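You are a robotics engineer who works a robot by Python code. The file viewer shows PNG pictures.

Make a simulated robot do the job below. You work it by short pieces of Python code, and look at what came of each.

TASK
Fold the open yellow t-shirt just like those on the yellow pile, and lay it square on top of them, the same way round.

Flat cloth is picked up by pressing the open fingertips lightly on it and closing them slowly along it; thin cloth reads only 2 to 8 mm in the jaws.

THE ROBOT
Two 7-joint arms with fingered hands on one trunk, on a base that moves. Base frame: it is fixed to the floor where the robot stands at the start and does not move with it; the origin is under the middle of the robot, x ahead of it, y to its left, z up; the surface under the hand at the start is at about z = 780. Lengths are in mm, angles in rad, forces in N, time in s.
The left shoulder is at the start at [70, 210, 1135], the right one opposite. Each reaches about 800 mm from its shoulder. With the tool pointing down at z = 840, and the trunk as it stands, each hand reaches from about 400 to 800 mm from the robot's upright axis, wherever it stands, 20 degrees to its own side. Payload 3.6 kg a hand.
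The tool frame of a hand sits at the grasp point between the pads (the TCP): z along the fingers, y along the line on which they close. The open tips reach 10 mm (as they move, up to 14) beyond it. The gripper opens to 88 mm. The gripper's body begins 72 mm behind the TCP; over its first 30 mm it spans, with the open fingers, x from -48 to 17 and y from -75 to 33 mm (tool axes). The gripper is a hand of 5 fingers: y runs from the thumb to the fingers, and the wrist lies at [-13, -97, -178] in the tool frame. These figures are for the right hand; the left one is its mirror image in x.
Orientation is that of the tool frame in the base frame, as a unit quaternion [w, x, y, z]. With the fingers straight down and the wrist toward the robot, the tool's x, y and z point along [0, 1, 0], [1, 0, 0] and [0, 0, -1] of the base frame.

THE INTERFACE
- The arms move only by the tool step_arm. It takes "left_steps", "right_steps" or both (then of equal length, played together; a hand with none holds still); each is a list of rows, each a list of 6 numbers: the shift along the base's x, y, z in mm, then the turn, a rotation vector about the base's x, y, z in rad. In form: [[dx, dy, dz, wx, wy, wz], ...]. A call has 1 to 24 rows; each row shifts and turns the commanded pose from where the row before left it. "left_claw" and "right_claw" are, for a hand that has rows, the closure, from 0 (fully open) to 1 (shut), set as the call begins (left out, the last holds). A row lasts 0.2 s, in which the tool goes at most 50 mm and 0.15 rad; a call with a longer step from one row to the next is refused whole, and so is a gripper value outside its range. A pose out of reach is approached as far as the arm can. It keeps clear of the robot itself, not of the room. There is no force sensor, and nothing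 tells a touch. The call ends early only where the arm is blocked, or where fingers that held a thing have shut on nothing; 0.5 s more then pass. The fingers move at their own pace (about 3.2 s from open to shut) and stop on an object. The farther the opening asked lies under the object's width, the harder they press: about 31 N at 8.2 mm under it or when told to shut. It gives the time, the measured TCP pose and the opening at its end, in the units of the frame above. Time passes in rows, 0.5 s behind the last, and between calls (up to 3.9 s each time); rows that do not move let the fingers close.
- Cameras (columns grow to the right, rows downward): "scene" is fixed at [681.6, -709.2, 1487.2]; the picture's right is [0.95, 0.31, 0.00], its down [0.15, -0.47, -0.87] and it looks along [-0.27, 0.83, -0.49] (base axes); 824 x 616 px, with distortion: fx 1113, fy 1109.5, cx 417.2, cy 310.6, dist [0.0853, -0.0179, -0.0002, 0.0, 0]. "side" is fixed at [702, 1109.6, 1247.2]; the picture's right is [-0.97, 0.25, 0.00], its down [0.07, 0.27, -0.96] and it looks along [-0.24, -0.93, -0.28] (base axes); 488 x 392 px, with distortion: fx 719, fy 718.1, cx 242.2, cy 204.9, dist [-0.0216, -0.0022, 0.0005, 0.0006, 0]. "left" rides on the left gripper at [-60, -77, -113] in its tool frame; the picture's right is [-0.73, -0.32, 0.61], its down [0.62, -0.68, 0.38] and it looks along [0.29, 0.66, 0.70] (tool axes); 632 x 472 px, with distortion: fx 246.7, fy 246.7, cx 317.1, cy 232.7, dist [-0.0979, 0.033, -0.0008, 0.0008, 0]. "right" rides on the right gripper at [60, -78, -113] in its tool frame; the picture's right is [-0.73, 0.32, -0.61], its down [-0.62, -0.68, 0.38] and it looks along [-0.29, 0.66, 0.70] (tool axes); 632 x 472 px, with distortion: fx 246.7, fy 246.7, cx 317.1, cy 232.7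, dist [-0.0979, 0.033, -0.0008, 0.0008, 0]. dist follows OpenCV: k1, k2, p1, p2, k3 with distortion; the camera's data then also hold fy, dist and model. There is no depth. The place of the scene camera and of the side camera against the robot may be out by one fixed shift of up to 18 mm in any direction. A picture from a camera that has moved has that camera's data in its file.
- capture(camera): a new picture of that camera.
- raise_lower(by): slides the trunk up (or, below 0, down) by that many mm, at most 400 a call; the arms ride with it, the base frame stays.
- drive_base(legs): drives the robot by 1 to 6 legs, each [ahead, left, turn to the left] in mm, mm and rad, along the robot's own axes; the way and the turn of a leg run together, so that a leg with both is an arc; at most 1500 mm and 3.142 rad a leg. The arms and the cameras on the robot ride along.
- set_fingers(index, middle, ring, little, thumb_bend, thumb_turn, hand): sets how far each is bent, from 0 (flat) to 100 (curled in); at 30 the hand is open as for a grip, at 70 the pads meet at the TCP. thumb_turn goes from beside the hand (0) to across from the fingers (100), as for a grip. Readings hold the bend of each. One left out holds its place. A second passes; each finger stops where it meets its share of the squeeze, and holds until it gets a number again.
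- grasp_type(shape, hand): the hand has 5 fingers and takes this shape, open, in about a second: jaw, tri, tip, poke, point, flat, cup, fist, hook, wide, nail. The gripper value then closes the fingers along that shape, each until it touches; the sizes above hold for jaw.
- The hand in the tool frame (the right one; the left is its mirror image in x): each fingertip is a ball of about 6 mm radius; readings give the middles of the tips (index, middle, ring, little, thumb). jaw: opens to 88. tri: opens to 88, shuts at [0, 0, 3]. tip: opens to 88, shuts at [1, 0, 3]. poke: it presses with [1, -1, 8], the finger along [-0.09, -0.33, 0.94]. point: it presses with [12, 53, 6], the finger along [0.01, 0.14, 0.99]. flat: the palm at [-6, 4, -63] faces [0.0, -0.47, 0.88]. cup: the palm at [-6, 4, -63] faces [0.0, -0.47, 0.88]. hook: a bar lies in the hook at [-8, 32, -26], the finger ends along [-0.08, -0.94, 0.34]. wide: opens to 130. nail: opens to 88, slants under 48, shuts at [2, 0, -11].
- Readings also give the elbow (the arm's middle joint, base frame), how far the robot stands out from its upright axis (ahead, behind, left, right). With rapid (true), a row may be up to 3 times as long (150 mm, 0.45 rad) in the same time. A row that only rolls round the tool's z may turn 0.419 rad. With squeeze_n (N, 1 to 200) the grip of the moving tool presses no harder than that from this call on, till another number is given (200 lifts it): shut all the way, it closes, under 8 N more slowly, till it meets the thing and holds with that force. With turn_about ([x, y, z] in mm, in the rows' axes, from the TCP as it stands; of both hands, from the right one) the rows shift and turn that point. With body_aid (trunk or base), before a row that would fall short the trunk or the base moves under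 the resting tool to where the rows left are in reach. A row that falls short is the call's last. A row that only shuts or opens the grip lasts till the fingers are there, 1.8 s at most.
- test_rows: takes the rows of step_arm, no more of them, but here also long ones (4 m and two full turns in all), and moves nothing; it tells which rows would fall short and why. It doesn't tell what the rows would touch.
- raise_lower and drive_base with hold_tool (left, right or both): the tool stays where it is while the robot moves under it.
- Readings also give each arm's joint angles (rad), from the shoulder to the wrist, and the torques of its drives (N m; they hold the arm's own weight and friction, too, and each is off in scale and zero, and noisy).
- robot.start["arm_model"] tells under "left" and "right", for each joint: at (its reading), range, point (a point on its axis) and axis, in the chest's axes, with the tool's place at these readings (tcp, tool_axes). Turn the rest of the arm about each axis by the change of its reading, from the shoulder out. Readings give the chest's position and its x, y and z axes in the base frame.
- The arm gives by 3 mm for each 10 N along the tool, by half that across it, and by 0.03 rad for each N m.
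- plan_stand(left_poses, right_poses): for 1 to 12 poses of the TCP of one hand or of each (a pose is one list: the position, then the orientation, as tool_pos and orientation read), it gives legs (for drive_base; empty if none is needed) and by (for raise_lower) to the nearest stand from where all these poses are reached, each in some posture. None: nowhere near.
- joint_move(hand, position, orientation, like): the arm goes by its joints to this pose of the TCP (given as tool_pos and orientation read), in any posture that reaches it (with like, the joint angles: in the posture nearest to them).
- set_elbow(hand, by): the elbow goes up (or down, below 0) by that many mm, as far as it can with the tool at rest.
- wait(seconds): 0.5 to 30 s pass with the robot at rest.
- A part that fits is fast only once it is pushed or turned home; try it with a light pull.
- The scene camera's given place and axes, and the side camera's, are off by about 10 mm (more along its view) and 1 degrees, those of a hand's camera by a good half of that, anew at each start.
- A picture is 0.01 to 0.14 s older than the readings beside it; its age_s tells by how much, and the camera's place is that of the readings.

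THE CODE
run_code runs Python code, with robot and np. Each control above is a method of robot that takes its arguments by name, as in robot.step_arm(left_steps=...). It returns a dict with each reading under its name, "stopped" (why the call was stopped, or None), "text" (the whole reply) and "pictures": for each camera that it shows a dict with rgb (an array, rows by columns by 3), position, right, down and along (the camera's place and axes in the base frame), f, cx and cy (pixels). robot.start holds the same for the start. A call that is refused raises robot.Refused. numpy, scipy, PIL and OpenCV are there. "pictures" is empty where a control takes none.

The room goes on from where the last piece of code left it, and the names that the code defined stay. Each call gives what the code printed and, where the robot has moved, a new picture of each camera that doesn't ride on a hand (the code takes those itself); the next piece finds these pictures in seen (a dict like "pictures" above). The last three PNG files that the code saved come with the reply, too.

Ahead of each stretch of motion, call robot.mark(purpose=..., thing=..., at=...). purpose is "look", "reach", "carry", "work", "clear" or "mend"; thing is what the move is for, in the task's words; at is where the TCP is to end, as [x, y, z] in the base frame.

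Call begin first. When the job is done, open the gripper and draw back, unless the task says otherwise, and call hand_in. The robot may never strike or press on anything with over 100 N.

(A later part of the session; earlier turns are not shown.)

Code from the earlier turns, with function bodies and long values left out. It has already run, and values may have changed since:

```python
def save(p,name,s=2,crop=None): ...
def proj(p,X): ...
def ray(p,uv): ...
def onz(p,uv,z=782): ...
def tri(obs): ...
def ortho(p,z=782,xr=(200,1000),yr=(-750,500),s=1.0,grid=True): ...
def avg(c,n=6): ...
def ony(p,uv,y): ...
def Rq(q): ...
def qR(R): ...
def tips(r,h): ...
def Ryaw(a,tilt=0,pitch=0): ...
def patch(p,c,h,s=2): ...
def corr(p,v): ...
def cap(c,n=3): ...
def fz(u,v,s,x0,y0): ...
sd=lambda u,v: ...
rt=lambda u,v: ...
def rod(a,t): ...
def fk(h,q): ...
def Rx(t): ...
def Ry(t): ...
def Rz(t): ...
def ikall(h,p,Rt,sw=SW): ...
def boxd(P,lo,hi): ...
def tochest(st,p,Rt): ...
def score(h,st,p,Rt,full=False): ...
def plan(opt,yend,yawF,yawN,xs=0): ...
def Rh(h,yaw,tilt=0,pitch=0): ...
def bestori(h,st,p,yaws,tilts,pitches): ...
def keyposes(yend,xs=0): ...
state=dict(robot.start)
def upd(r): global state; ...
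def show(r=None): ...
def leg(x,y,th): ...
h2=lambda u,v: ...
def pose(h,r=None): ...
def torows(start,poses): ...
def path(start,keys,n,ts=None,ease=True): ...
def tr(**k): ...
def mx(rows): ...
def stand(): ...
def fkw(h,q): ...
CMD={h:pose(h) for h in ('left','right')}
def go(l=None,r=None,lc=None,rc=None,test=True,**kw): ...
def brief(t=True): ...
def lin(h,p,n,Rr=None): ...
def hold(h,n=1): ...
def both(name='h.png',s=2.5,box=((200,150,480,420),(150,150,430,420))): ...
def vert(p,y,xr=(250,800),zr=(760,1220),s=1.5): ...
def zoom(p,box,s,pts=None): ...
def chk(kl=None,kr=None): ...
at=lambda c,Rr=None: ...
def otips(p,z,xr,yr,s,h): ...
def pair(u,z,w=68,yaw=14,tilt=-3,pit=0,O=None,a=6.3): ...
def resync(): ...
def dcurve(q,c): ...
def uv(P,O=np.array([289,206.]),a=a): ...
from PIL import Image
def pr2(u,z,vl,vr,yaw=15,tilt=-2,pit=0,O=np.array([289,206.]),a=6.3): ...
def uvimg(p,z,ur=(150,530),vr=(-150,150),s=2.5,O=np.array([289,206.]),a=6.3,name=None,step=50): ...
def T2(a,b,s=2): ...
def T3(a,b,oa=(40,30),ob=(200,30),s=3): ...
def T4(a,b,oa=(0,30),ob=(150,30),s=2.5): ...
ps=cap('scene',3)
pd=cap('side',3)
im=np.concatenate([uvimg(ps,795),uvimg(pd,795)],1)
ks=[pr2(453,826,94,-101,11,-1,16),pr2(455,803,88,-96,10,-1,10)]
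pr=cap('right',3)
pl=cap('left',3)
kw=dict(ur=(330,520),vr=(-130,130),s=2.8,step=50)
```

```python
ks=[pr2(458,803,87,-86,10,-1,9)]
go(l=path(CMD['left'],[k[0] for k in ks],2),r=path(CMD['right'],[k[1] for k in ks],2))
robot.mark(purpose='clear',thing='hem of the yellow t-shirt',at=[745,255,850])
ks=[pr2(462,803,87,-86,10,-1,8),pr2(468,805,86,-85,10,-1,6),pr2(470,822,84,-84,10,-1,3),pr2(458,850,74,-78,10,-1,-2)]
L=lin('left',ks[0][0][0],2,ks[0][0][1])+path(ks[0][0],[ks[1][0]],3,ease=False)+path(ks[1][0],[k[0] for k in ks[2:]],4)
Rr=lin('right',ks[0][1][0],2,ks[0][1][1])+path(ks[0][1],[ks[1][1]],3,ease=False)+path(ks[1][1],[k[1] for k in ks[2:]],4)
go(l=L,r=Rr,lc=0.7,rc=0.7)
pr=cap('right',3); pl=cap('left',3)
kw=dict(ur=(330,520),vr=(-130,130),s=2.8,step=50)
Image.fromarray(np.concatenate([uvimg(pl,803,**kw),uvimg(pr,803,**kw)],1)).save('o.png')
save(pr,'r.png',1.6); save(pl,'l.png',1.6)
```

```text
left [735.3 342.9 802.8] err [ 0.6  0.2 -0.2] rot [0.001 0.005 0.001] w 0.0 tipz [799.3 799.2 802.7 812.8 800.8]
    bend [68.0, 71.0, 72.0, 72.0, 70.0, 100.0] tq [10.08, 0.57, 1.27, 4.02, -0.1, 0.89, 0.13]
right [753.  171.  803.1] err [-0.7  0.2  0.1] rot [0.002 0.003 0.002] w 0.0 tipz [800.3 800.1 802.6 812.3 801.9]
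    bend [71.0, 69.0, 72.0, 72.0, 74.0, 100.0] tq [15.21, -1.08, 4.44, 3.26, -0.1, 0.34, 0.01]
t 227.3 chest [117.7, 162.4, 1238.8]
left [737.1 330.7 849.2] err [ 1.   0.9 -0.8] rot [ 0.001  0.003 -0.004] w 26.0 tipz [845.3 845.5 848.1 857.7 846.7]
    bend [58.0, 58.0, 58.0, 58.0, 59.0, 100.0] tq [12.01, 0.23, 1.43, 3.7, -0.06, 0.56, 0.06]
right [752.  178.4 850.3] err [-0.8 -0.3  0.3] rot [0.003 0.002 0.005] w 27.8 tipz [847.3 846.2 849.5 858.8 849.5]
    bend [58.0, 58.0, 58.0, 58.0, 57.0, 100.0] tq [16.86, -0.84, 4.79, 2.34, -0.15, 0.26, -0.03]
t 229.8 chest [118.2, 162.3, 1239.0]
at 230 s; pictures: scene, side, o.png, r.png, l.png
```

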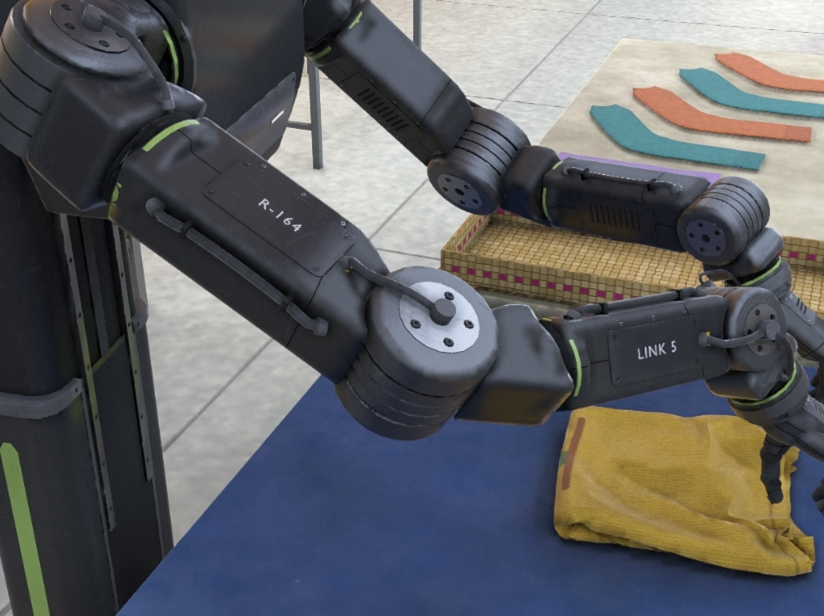

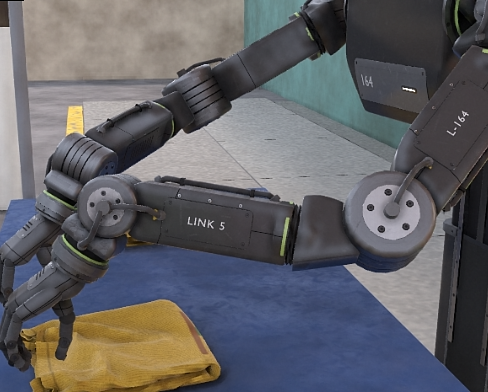

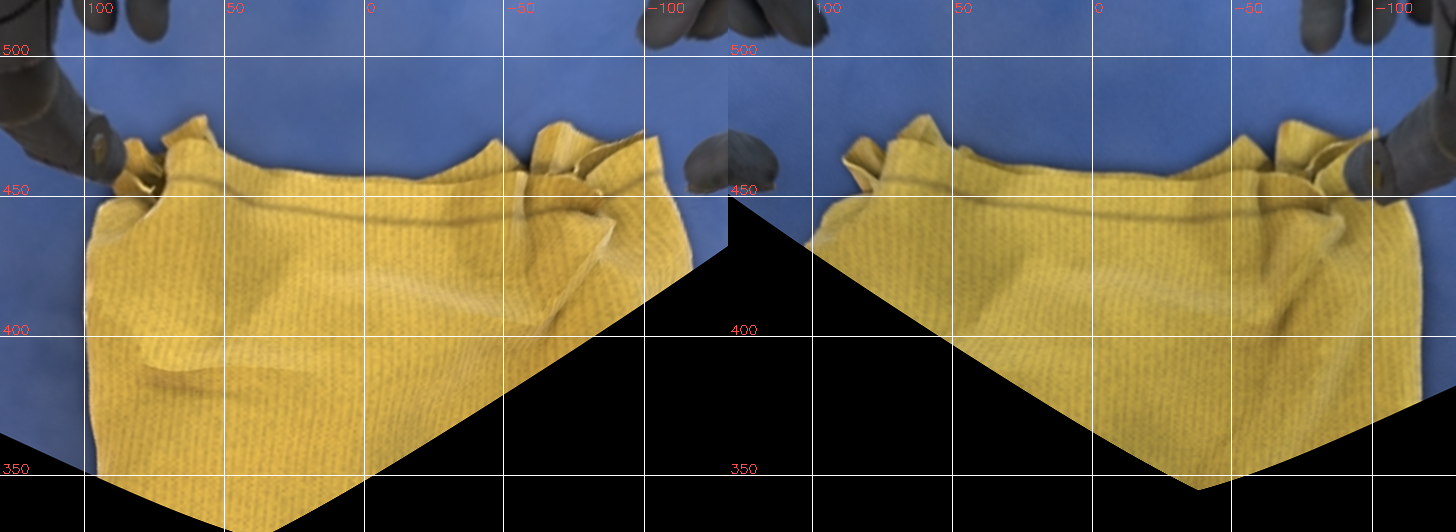

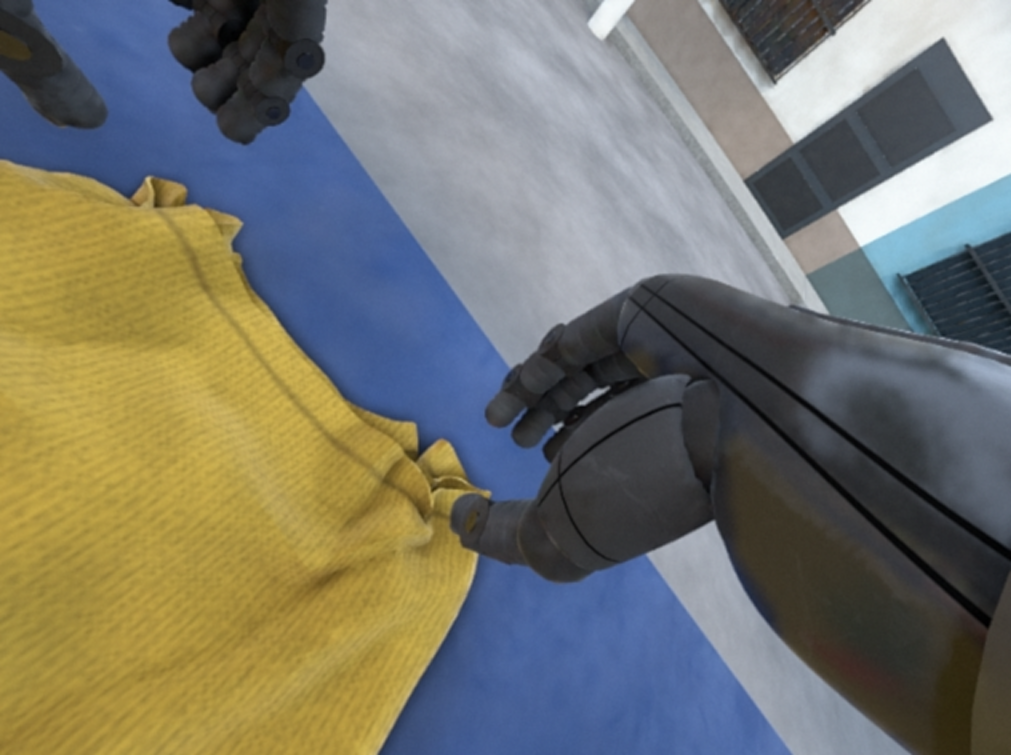

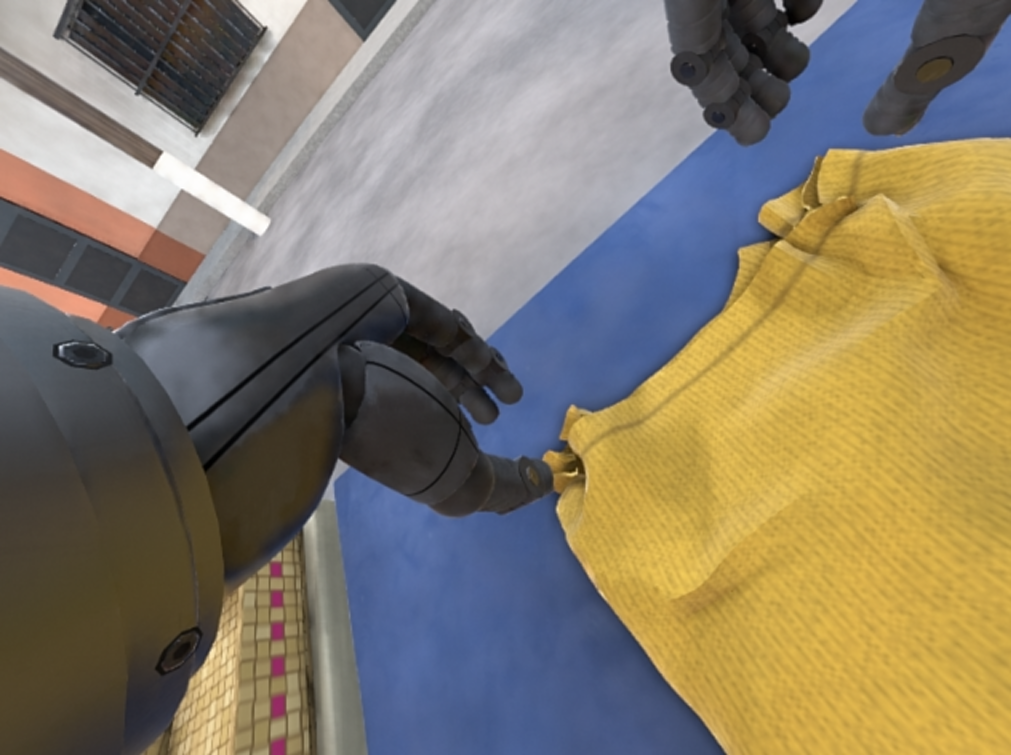

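```python
ps=cap('scene',3); pd=cap('side',3)
kw=dict(ur=(210,510),vr=(-150,150),s=2.4)
Image.fromarray(np.concatenate([uvimg(ps,786,**kw),uvimg(pd,786,**kw)],1)).save('o.png')
save(ps,'s.png',4,(530,380,824,610))
kw=dict(ur=(400,510),vr=(-130,130),s=2.8,step=20)
Image.fromarray(np.concatenate([np.concatenate([uvimg(pl,z,**kw),uvimg(pr,z,**kw)],1) for z in (784,795,810)],0)).save('o2.png')
```

```text
at 230 s; pictures: o.png, s.png, o2.png
```

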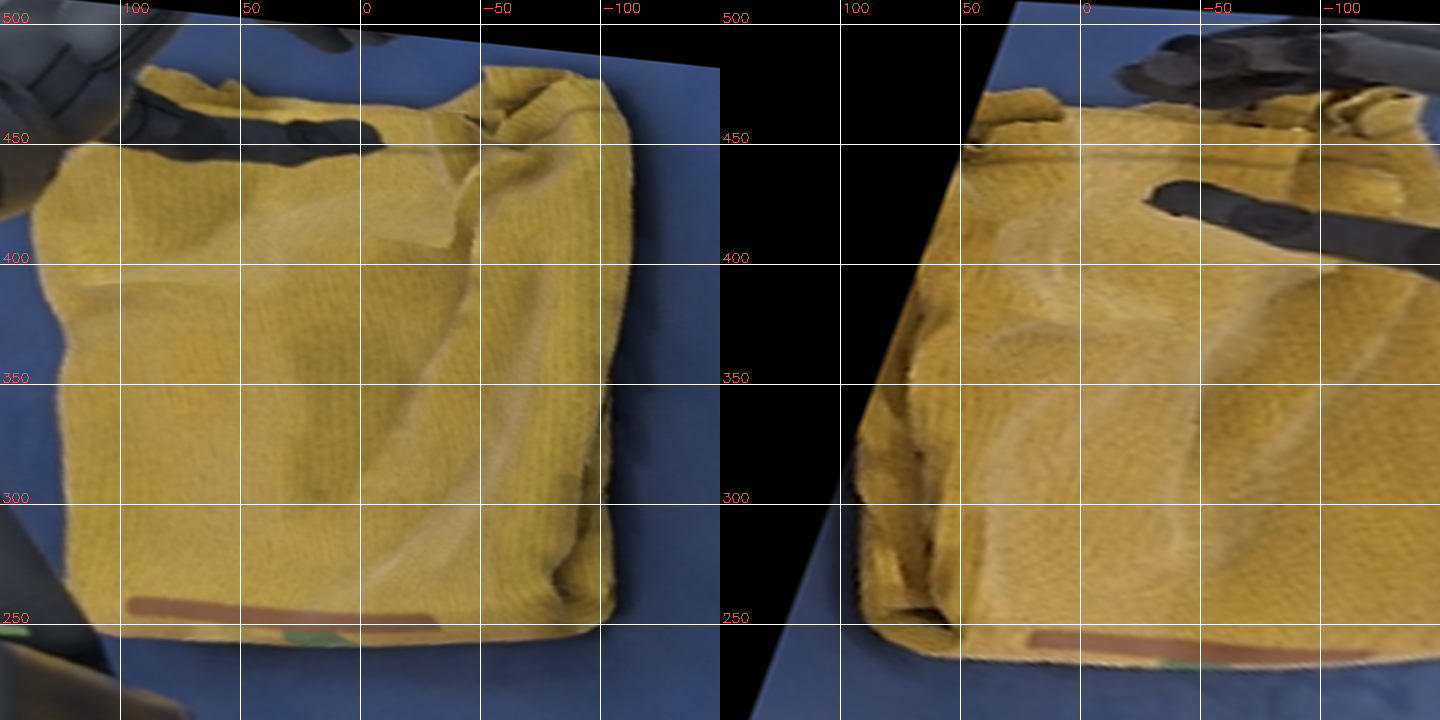

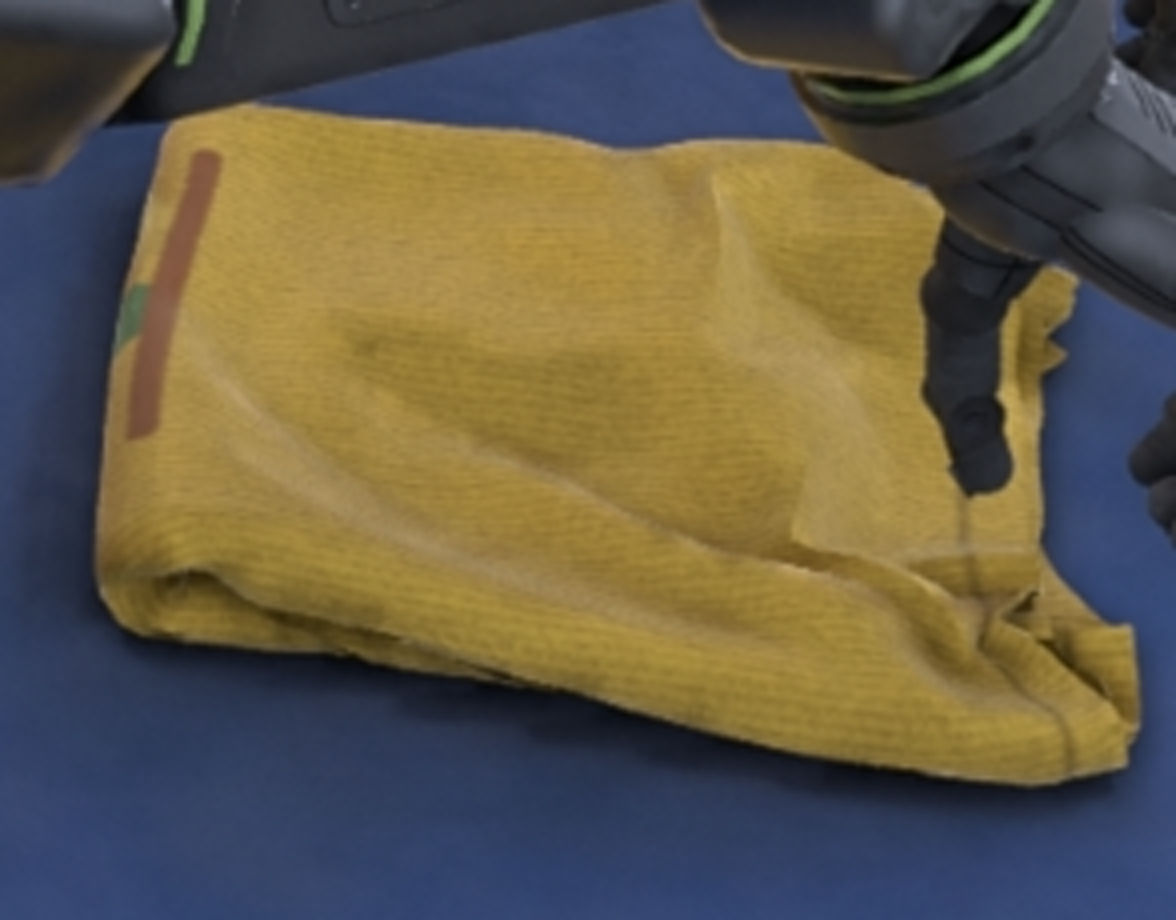

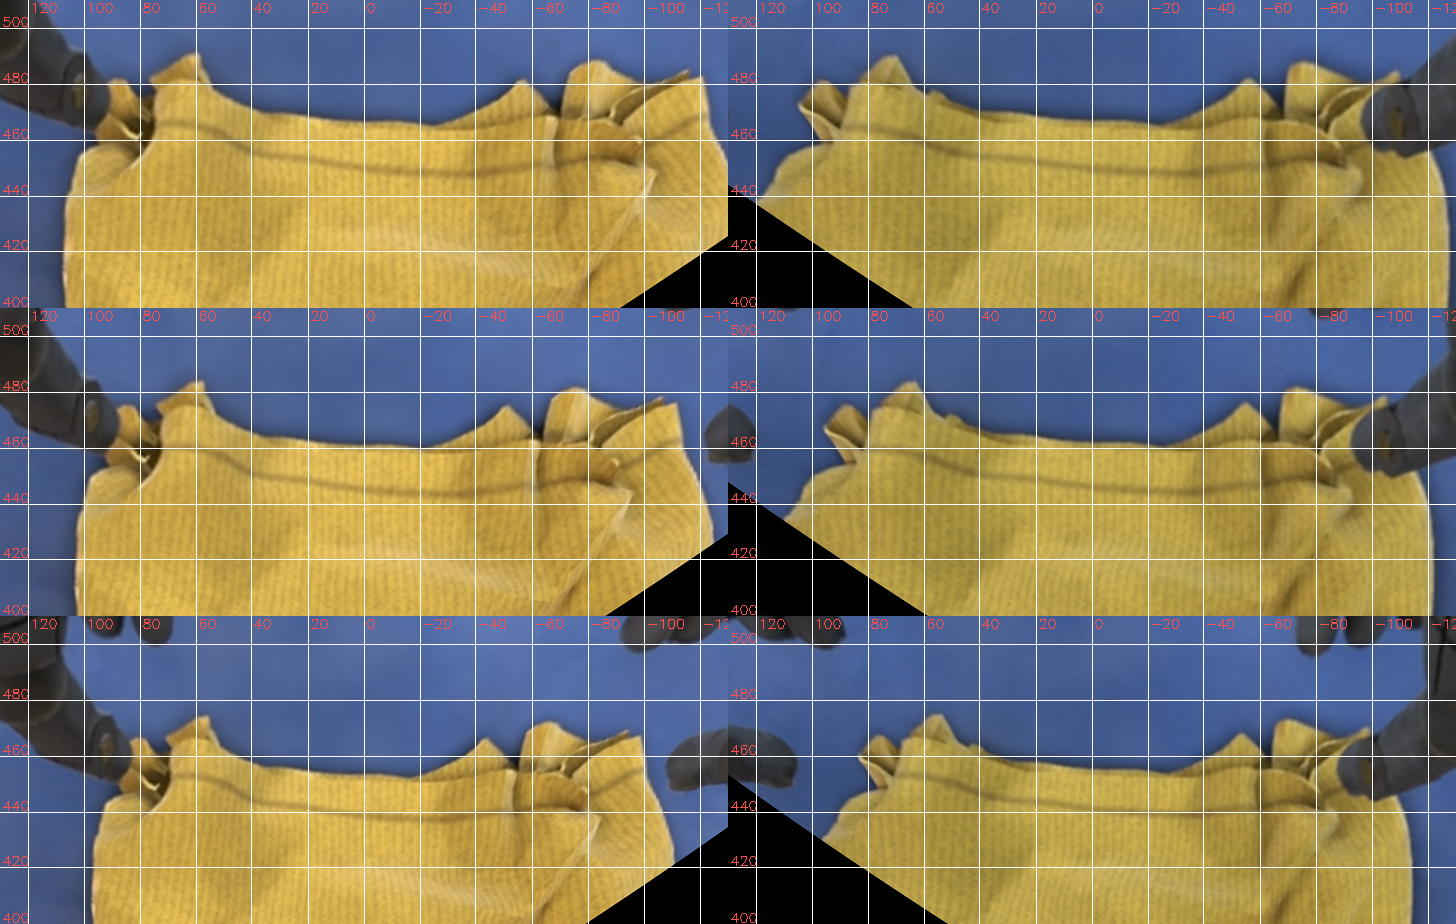

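```python
robot.mark(purpose='reach',thing='shoulders of the folded yellow t-shirt',at=[724,250,796])
for h in ('left','right'):
    r=robot.set_fingers(index=25,middle=27,ring=25,little=27,thumb_bend=76,thumb_turn=100,hand=h); upd(r)
print(state['left_fingertips'],state['left_bend'],state['right_fingertips'],state['right_bend'])
def at_thumb(h,u,v,z,yaw,tilt,pit):
    # TCP pose that puts the thumb tip's centre at (u,v) with the TCP at height z
    k=0 if h=='left' else 1
    p,R=pr2(u,z,v,v,yaw,tilt,pit)[k]
    M=R.as_matrix() if hasattr(R,'as_matrix') else R
    off=M@np.array(state[h+'_fingertips'][4]); return (p-np.array([off[0],off[1],0]),R)
def tipsat(h,P):
    p,R=P; M=R.as_matrix() if hasattr(R,'as_matrix') else R
    return [(np.round(uv(p+M@np.array(t))).tolist(),round(float((p+M@np.array(t))[2]),1)) for t in state[h+'_fingertips']]
PL=at_thumb('left',438,61,794,8,0,-7); PR=at_thumb('right',437,-70,794,8,0,-7)
print(tipsat('left',PL)); print(tipsat('right',PR)); print(PL[0],PR[0])
```

```text
[[-6.6, 55.4, 0.5], [9.3, 53.9, 2.6], [24.1, 57.5, -2.2], [35.8, 47.7, -16.3], [-1.5, 3.5, -0.9]] [25.0, 27.0, 25.0, 30.0, 79.0, 100.0] [[6.4, 54.8, -0.2], [-9.1, 54.3, 2.6], [-24.1, 55.7, -1.1], [-36.6, 49.7, -16.8], [1.8, 3.4, -1.4]] [25.0, 27.0, 25.0, 27.0, 79.0, 100.0]
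[([488.0, 49.0], 786.8), ([489.0, 65.0], 784.9), ([495.0, 79.0], 789.2), ([488.0, 92.0], 804.4), ([438.0, 61.0], 794.5)]
[([487.0, -58.0], 787.5), ([488.0, -74.0], 784.8), ([492.0, -88.0], 788.3), ([490.0, -101.0], 804.6), ([437.0, -70.0], 795.0)]
[714.12358822 316.3008981  794.        ] [728.05151126 181.75671957 794.        ]
at 232 s; pictures: scene, side
```

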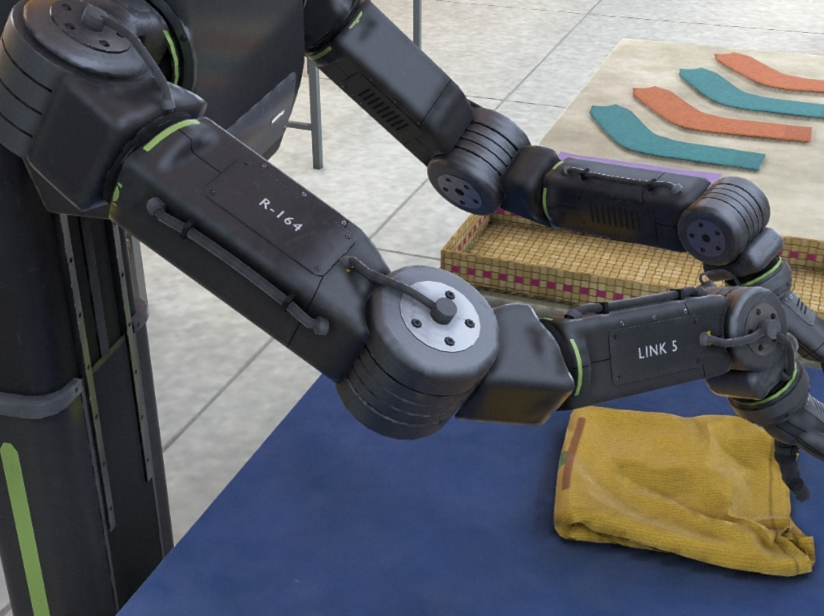

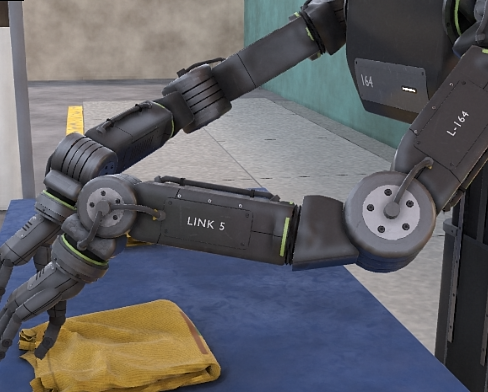

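```python
kl=[at_thumb('left',442,64,824,8,0,-6),at_thumb('left',441,63,804,8,0,-7),at_thumb('left',441,61,799,8,0,-7),at_thumb('left',441,61,794.3,8,0,-7)]
kr=[at_thumb('right',442,-90,824,8,0,-6),at_thumb('right',442,-90,801,8,0,-7),at_thumb('right',441,-71,799,8,0,-7),at_thumb('right',441,-71,793.8,8,0,-7)]
def chain(start,keys,ns):
    out=[];s=start
    for k,n in zip(keys,ns):
        out+=path(s,[k],n,ease=False); s=k
    return out
go(l=chain(CMD['left'],kl,[2,2,2,1]),r=chain(CMD['right'],kr,[2,2,2,1]))
for h in ('left','right'):
    T=tips(state,h); print(h,[ (np.round(uv(t)).tolist(),round(float(t[2]),1)) for t in T])
pr=cap('right',3); pl=cap('left',3)
save(pr,'r.png',3,(40,30,440,380)); save(pl,'l.png',3,(200,30,600,380))
ps=cap('scene',3); save(ps,'s.png',4,(530,380,824,610))
```

```text
left [717.4 316.9 795.7] err [0.3 0.3 1.4] rot [-0.002 -0.     0.   ] w 37.0 tipz [788.5 786.6 790.9 806.5 796.9]
    bend [25.0, 27.0, 25.0, 29.0, 79.0, 100.0] tq [10.51, -0.39, 0.73, 3.11, 0.05, 0.55, 0.11]
right [731.  181.8 795.3] err [-1.1  0.6  1.5] rot [ 0.005 -0.     0.001] w 37.2 tipz [788.9 786.5 789.6 805.8 796.3]
    bend [25.0, 27.0, 25.0, 28.0, 79.0, 100.0] tq [13.92, -2.14, 3.74, 2.22, 0.11, 0.26, -0.07]
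t 234.5 chest [116.3, 162.2, 1239.2]
left [([491.0, 49.0], 788.5), ([492.0, 65.0], 786.6), ([498.0, 79.0], 790.9), ([494.0, 92.0], 806.5), ([442.0, 61.0], 796.9)]
right [([490.0, -59.0], 788.9), ([491.0, -74.0], 786.5), ([495.0, -89.0], 789.6), ([493.0, -102.0], 805.8), ([440.0, -70.0], 796.3)]
at 236 s; pictures: scene, side, r.png, l.png, s.png
```

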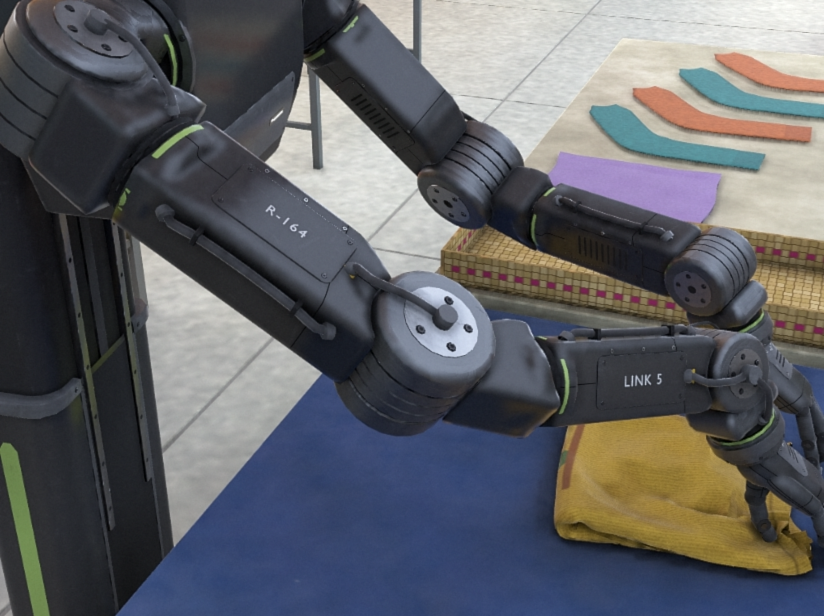

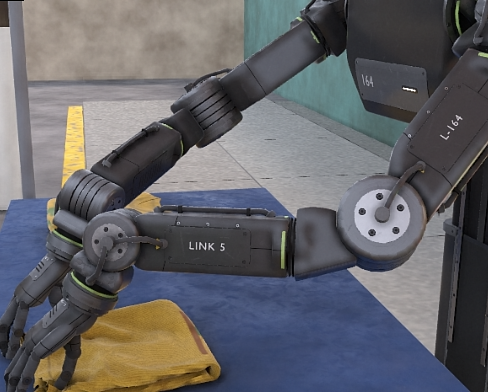

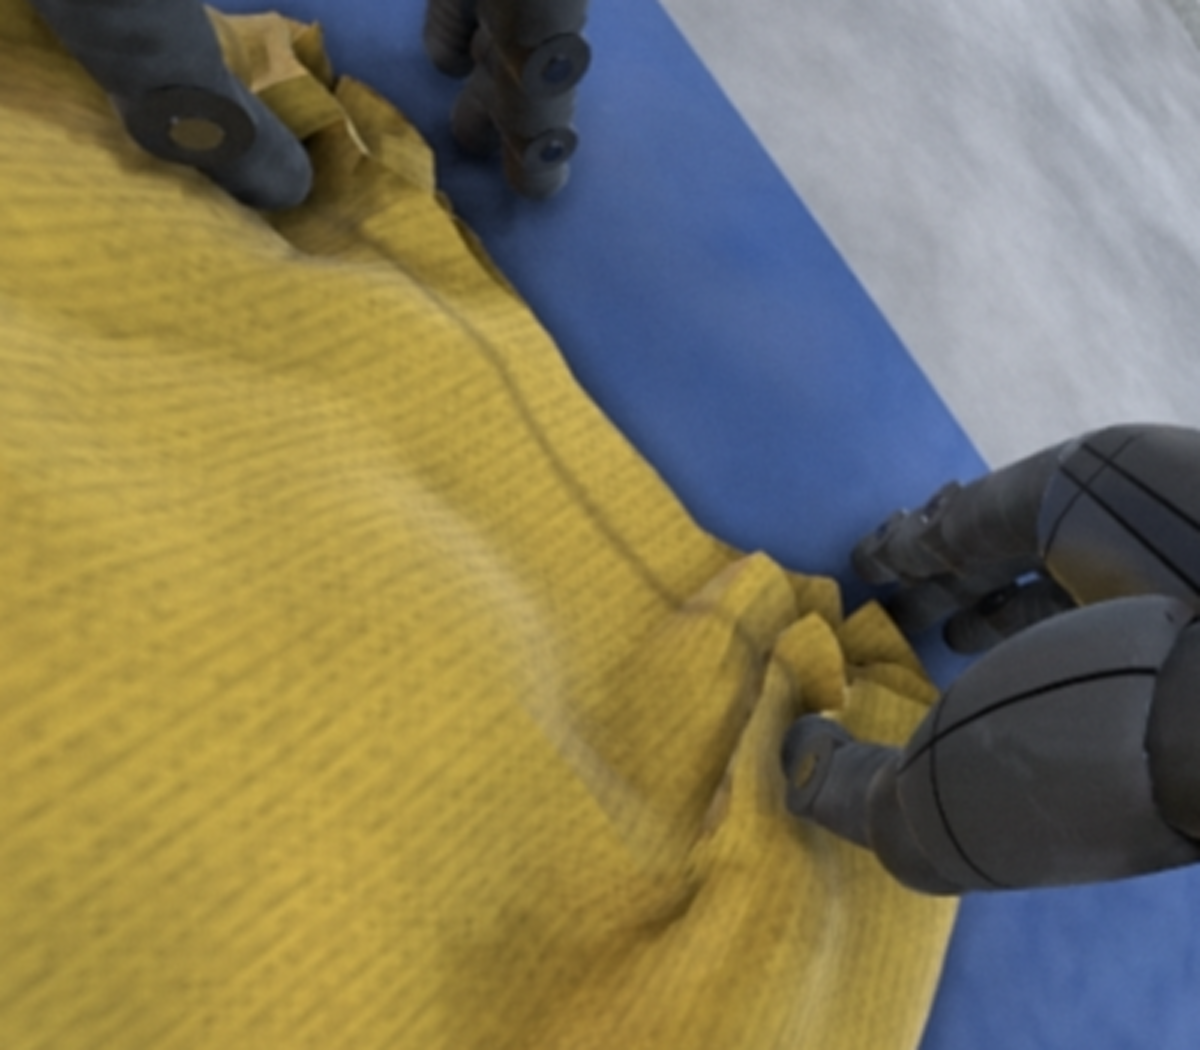

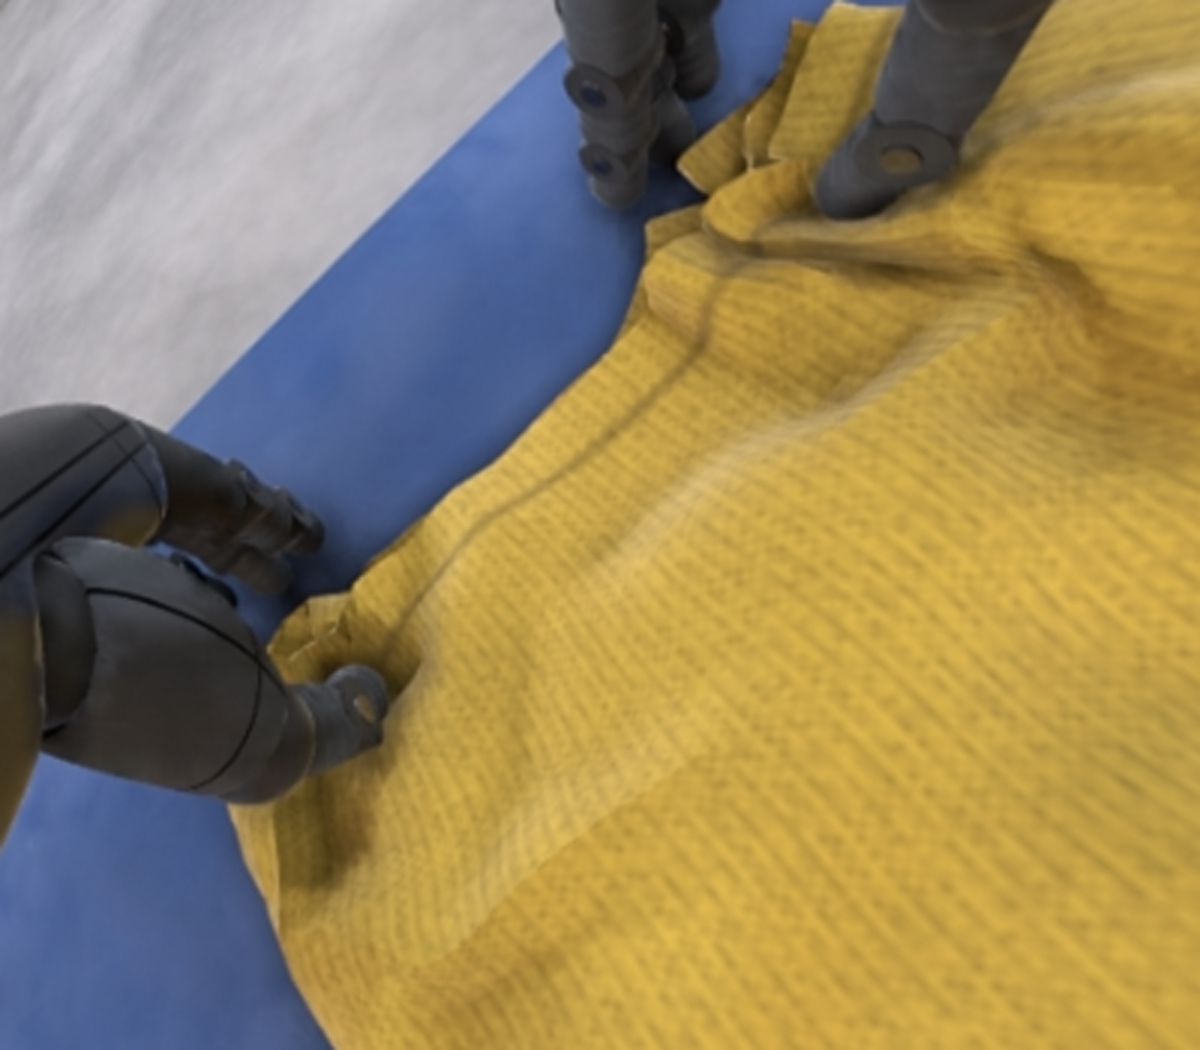

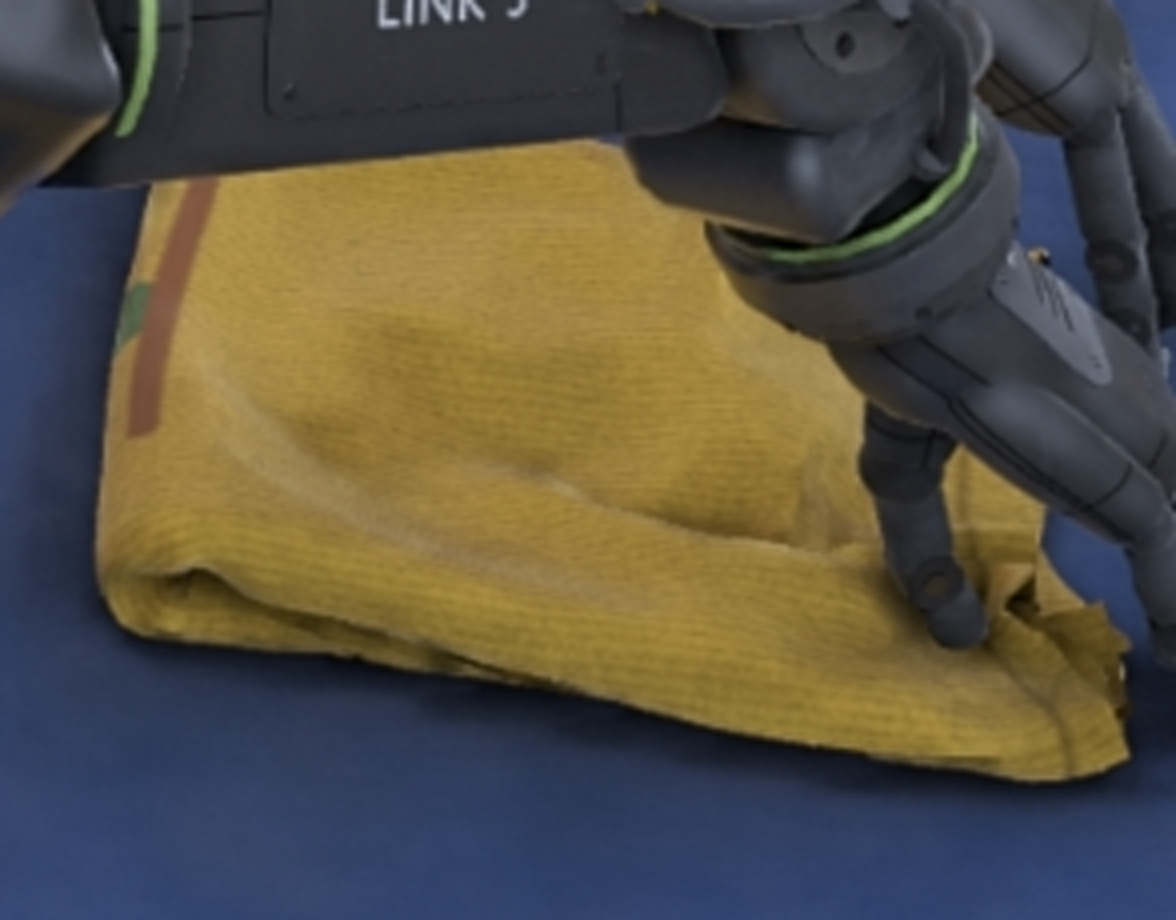

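```python
robot.mark(purpose='reach',thing='shoulders of the folded yellow t-shirt',at=[724,249,795])
for h in ('left','right'):
    r=robot.set_fingers(index=66,middle=66,ring=66,little=64,hand=h); upd(r)
print(state['left_fingertips'],state['left_bend'],state['right_fingertips'],state['right_bend'])
for h in ('left','right'):
    T=tips(state,h); print(h,[ (np.round(uv(t)).tolist(),round(float(t[2]),1)) for t in T])
pl=cap('left',1); pr=cap('right',1); pl=cap('left',1); pr=cap('right',1)
save(pr,'r.png',3,(40,30,440,380)); save(pl,'l.png',3,(200,30,600,380))
```

```text
[[-6.3, 15.2, 4.4], [8.6, 46.5, 3.9], [23.0, 11.4, 0.4], [35.2, 15.3, -9.6], [-1.9, 1.6, -1.1]] [61.0, 33.0, 66.0, 64.0, 76.0, 100.0] [[5.2, 16.1, 5.1], [-8.2, 33.4, 3.4], [-22.5, 11.3, -0.9], [-36.0, 14.7, -9.7], [2.3, 0.9, 0.7]] [59.0, 46.0, 65.0, 63.0, 75.0, 100.0]
left [([453.0, 55.0], 789.9), ([486.0, 65.0], 786.7), ([453.0, 84.0], 794.3), ([460.0, 96.0], 803.8), ([441.0, 61.0], 797.0)]
right [([452.0, -65.0], 788.3), ([471.0, -76.0], 787.8), ([452.0, -93.0], 794.7), ([458.0, -106.0], 803.0), ([438.0, -70.0], 794.6)]
at 239 s; pictures: scene, side, r.png, l.png
```

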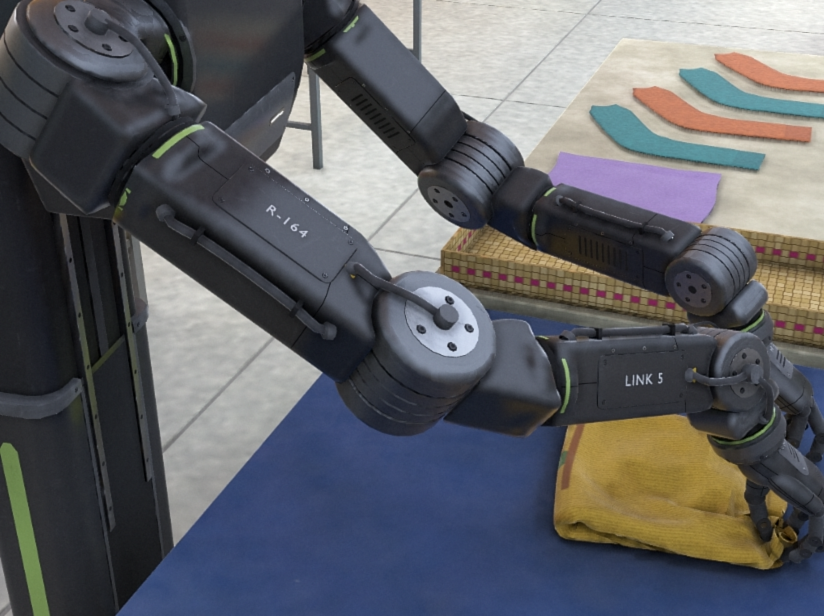

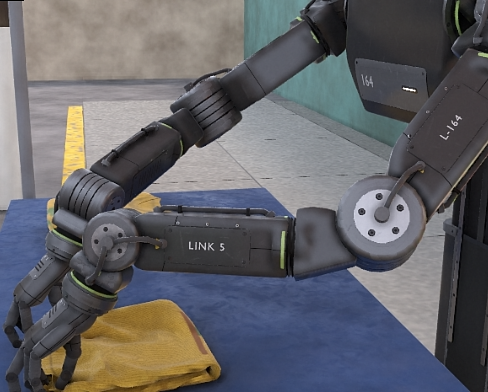

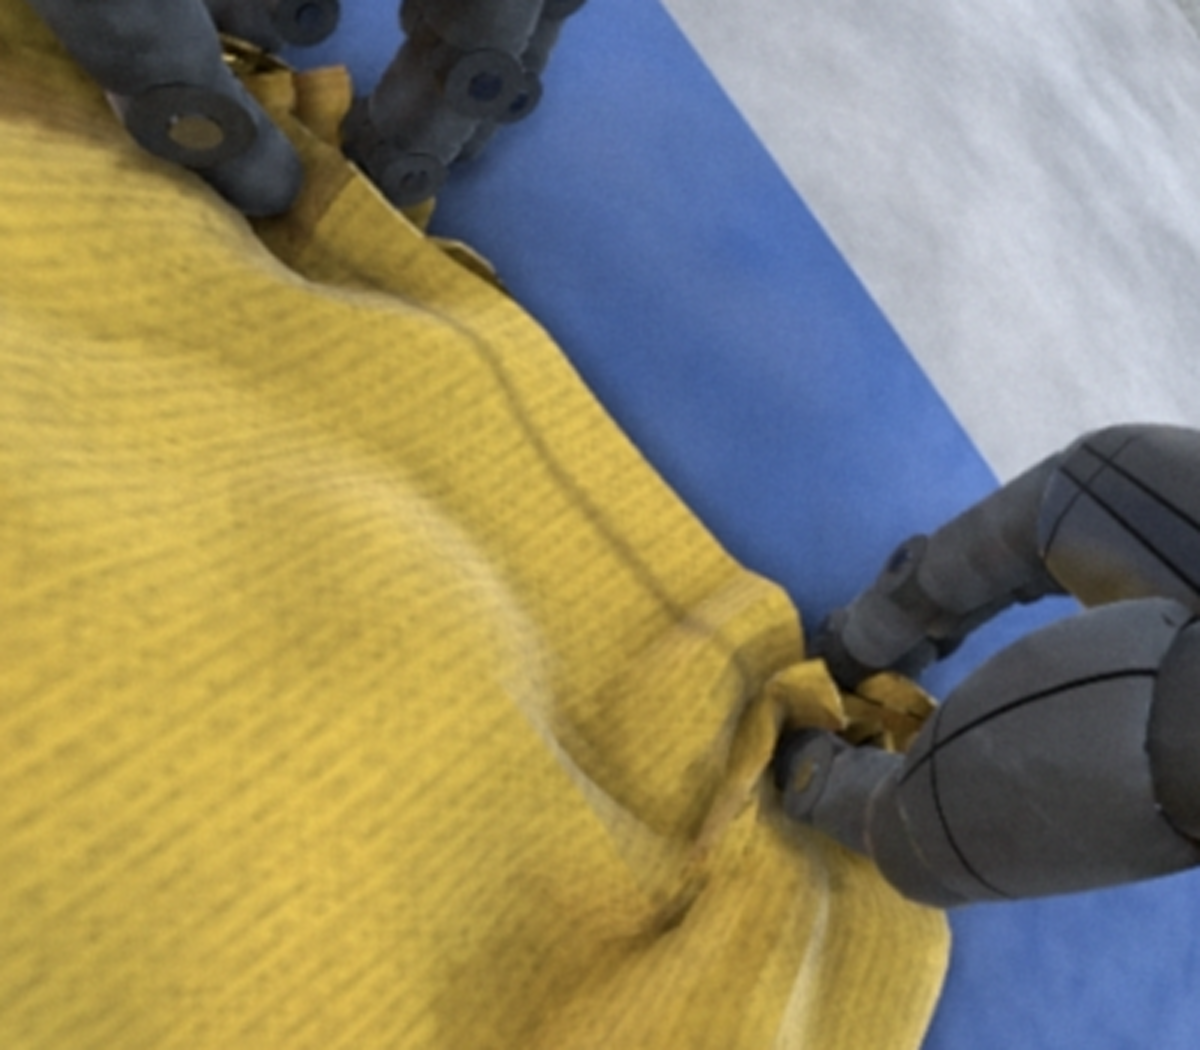

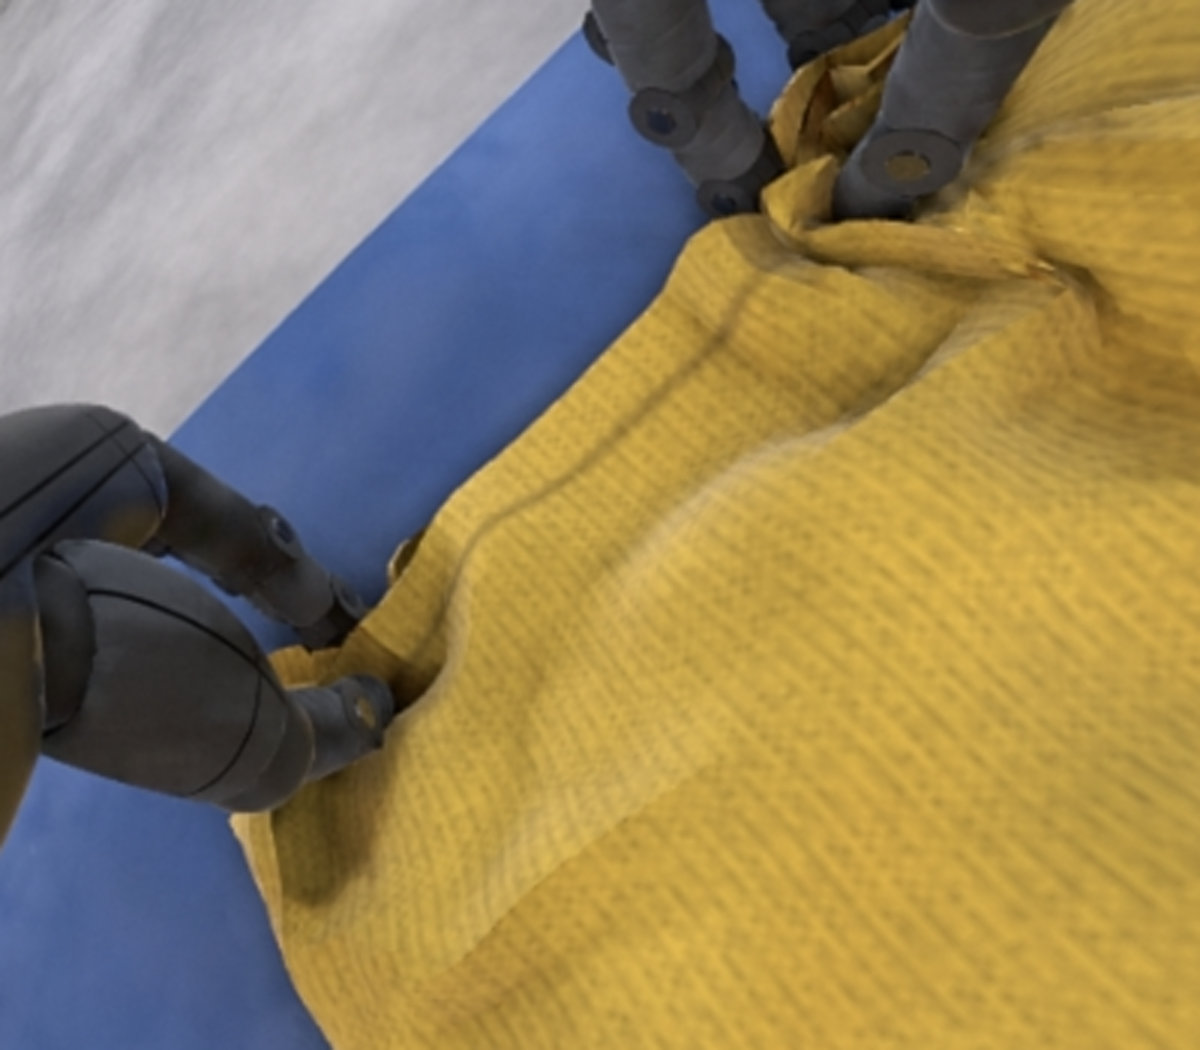

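```python
pl=cap('left',4); pr=cap('right',4); ps=cap('scene',4)
save(pr,'r.png',8,(100,30,230,150)); save(pl,'l.png',8,(390,30,520,130)); save(ps,'s.png',8,(720,470,824,600))
```

```text
at 239 s; pictures: r.png, l.png, s.png
```

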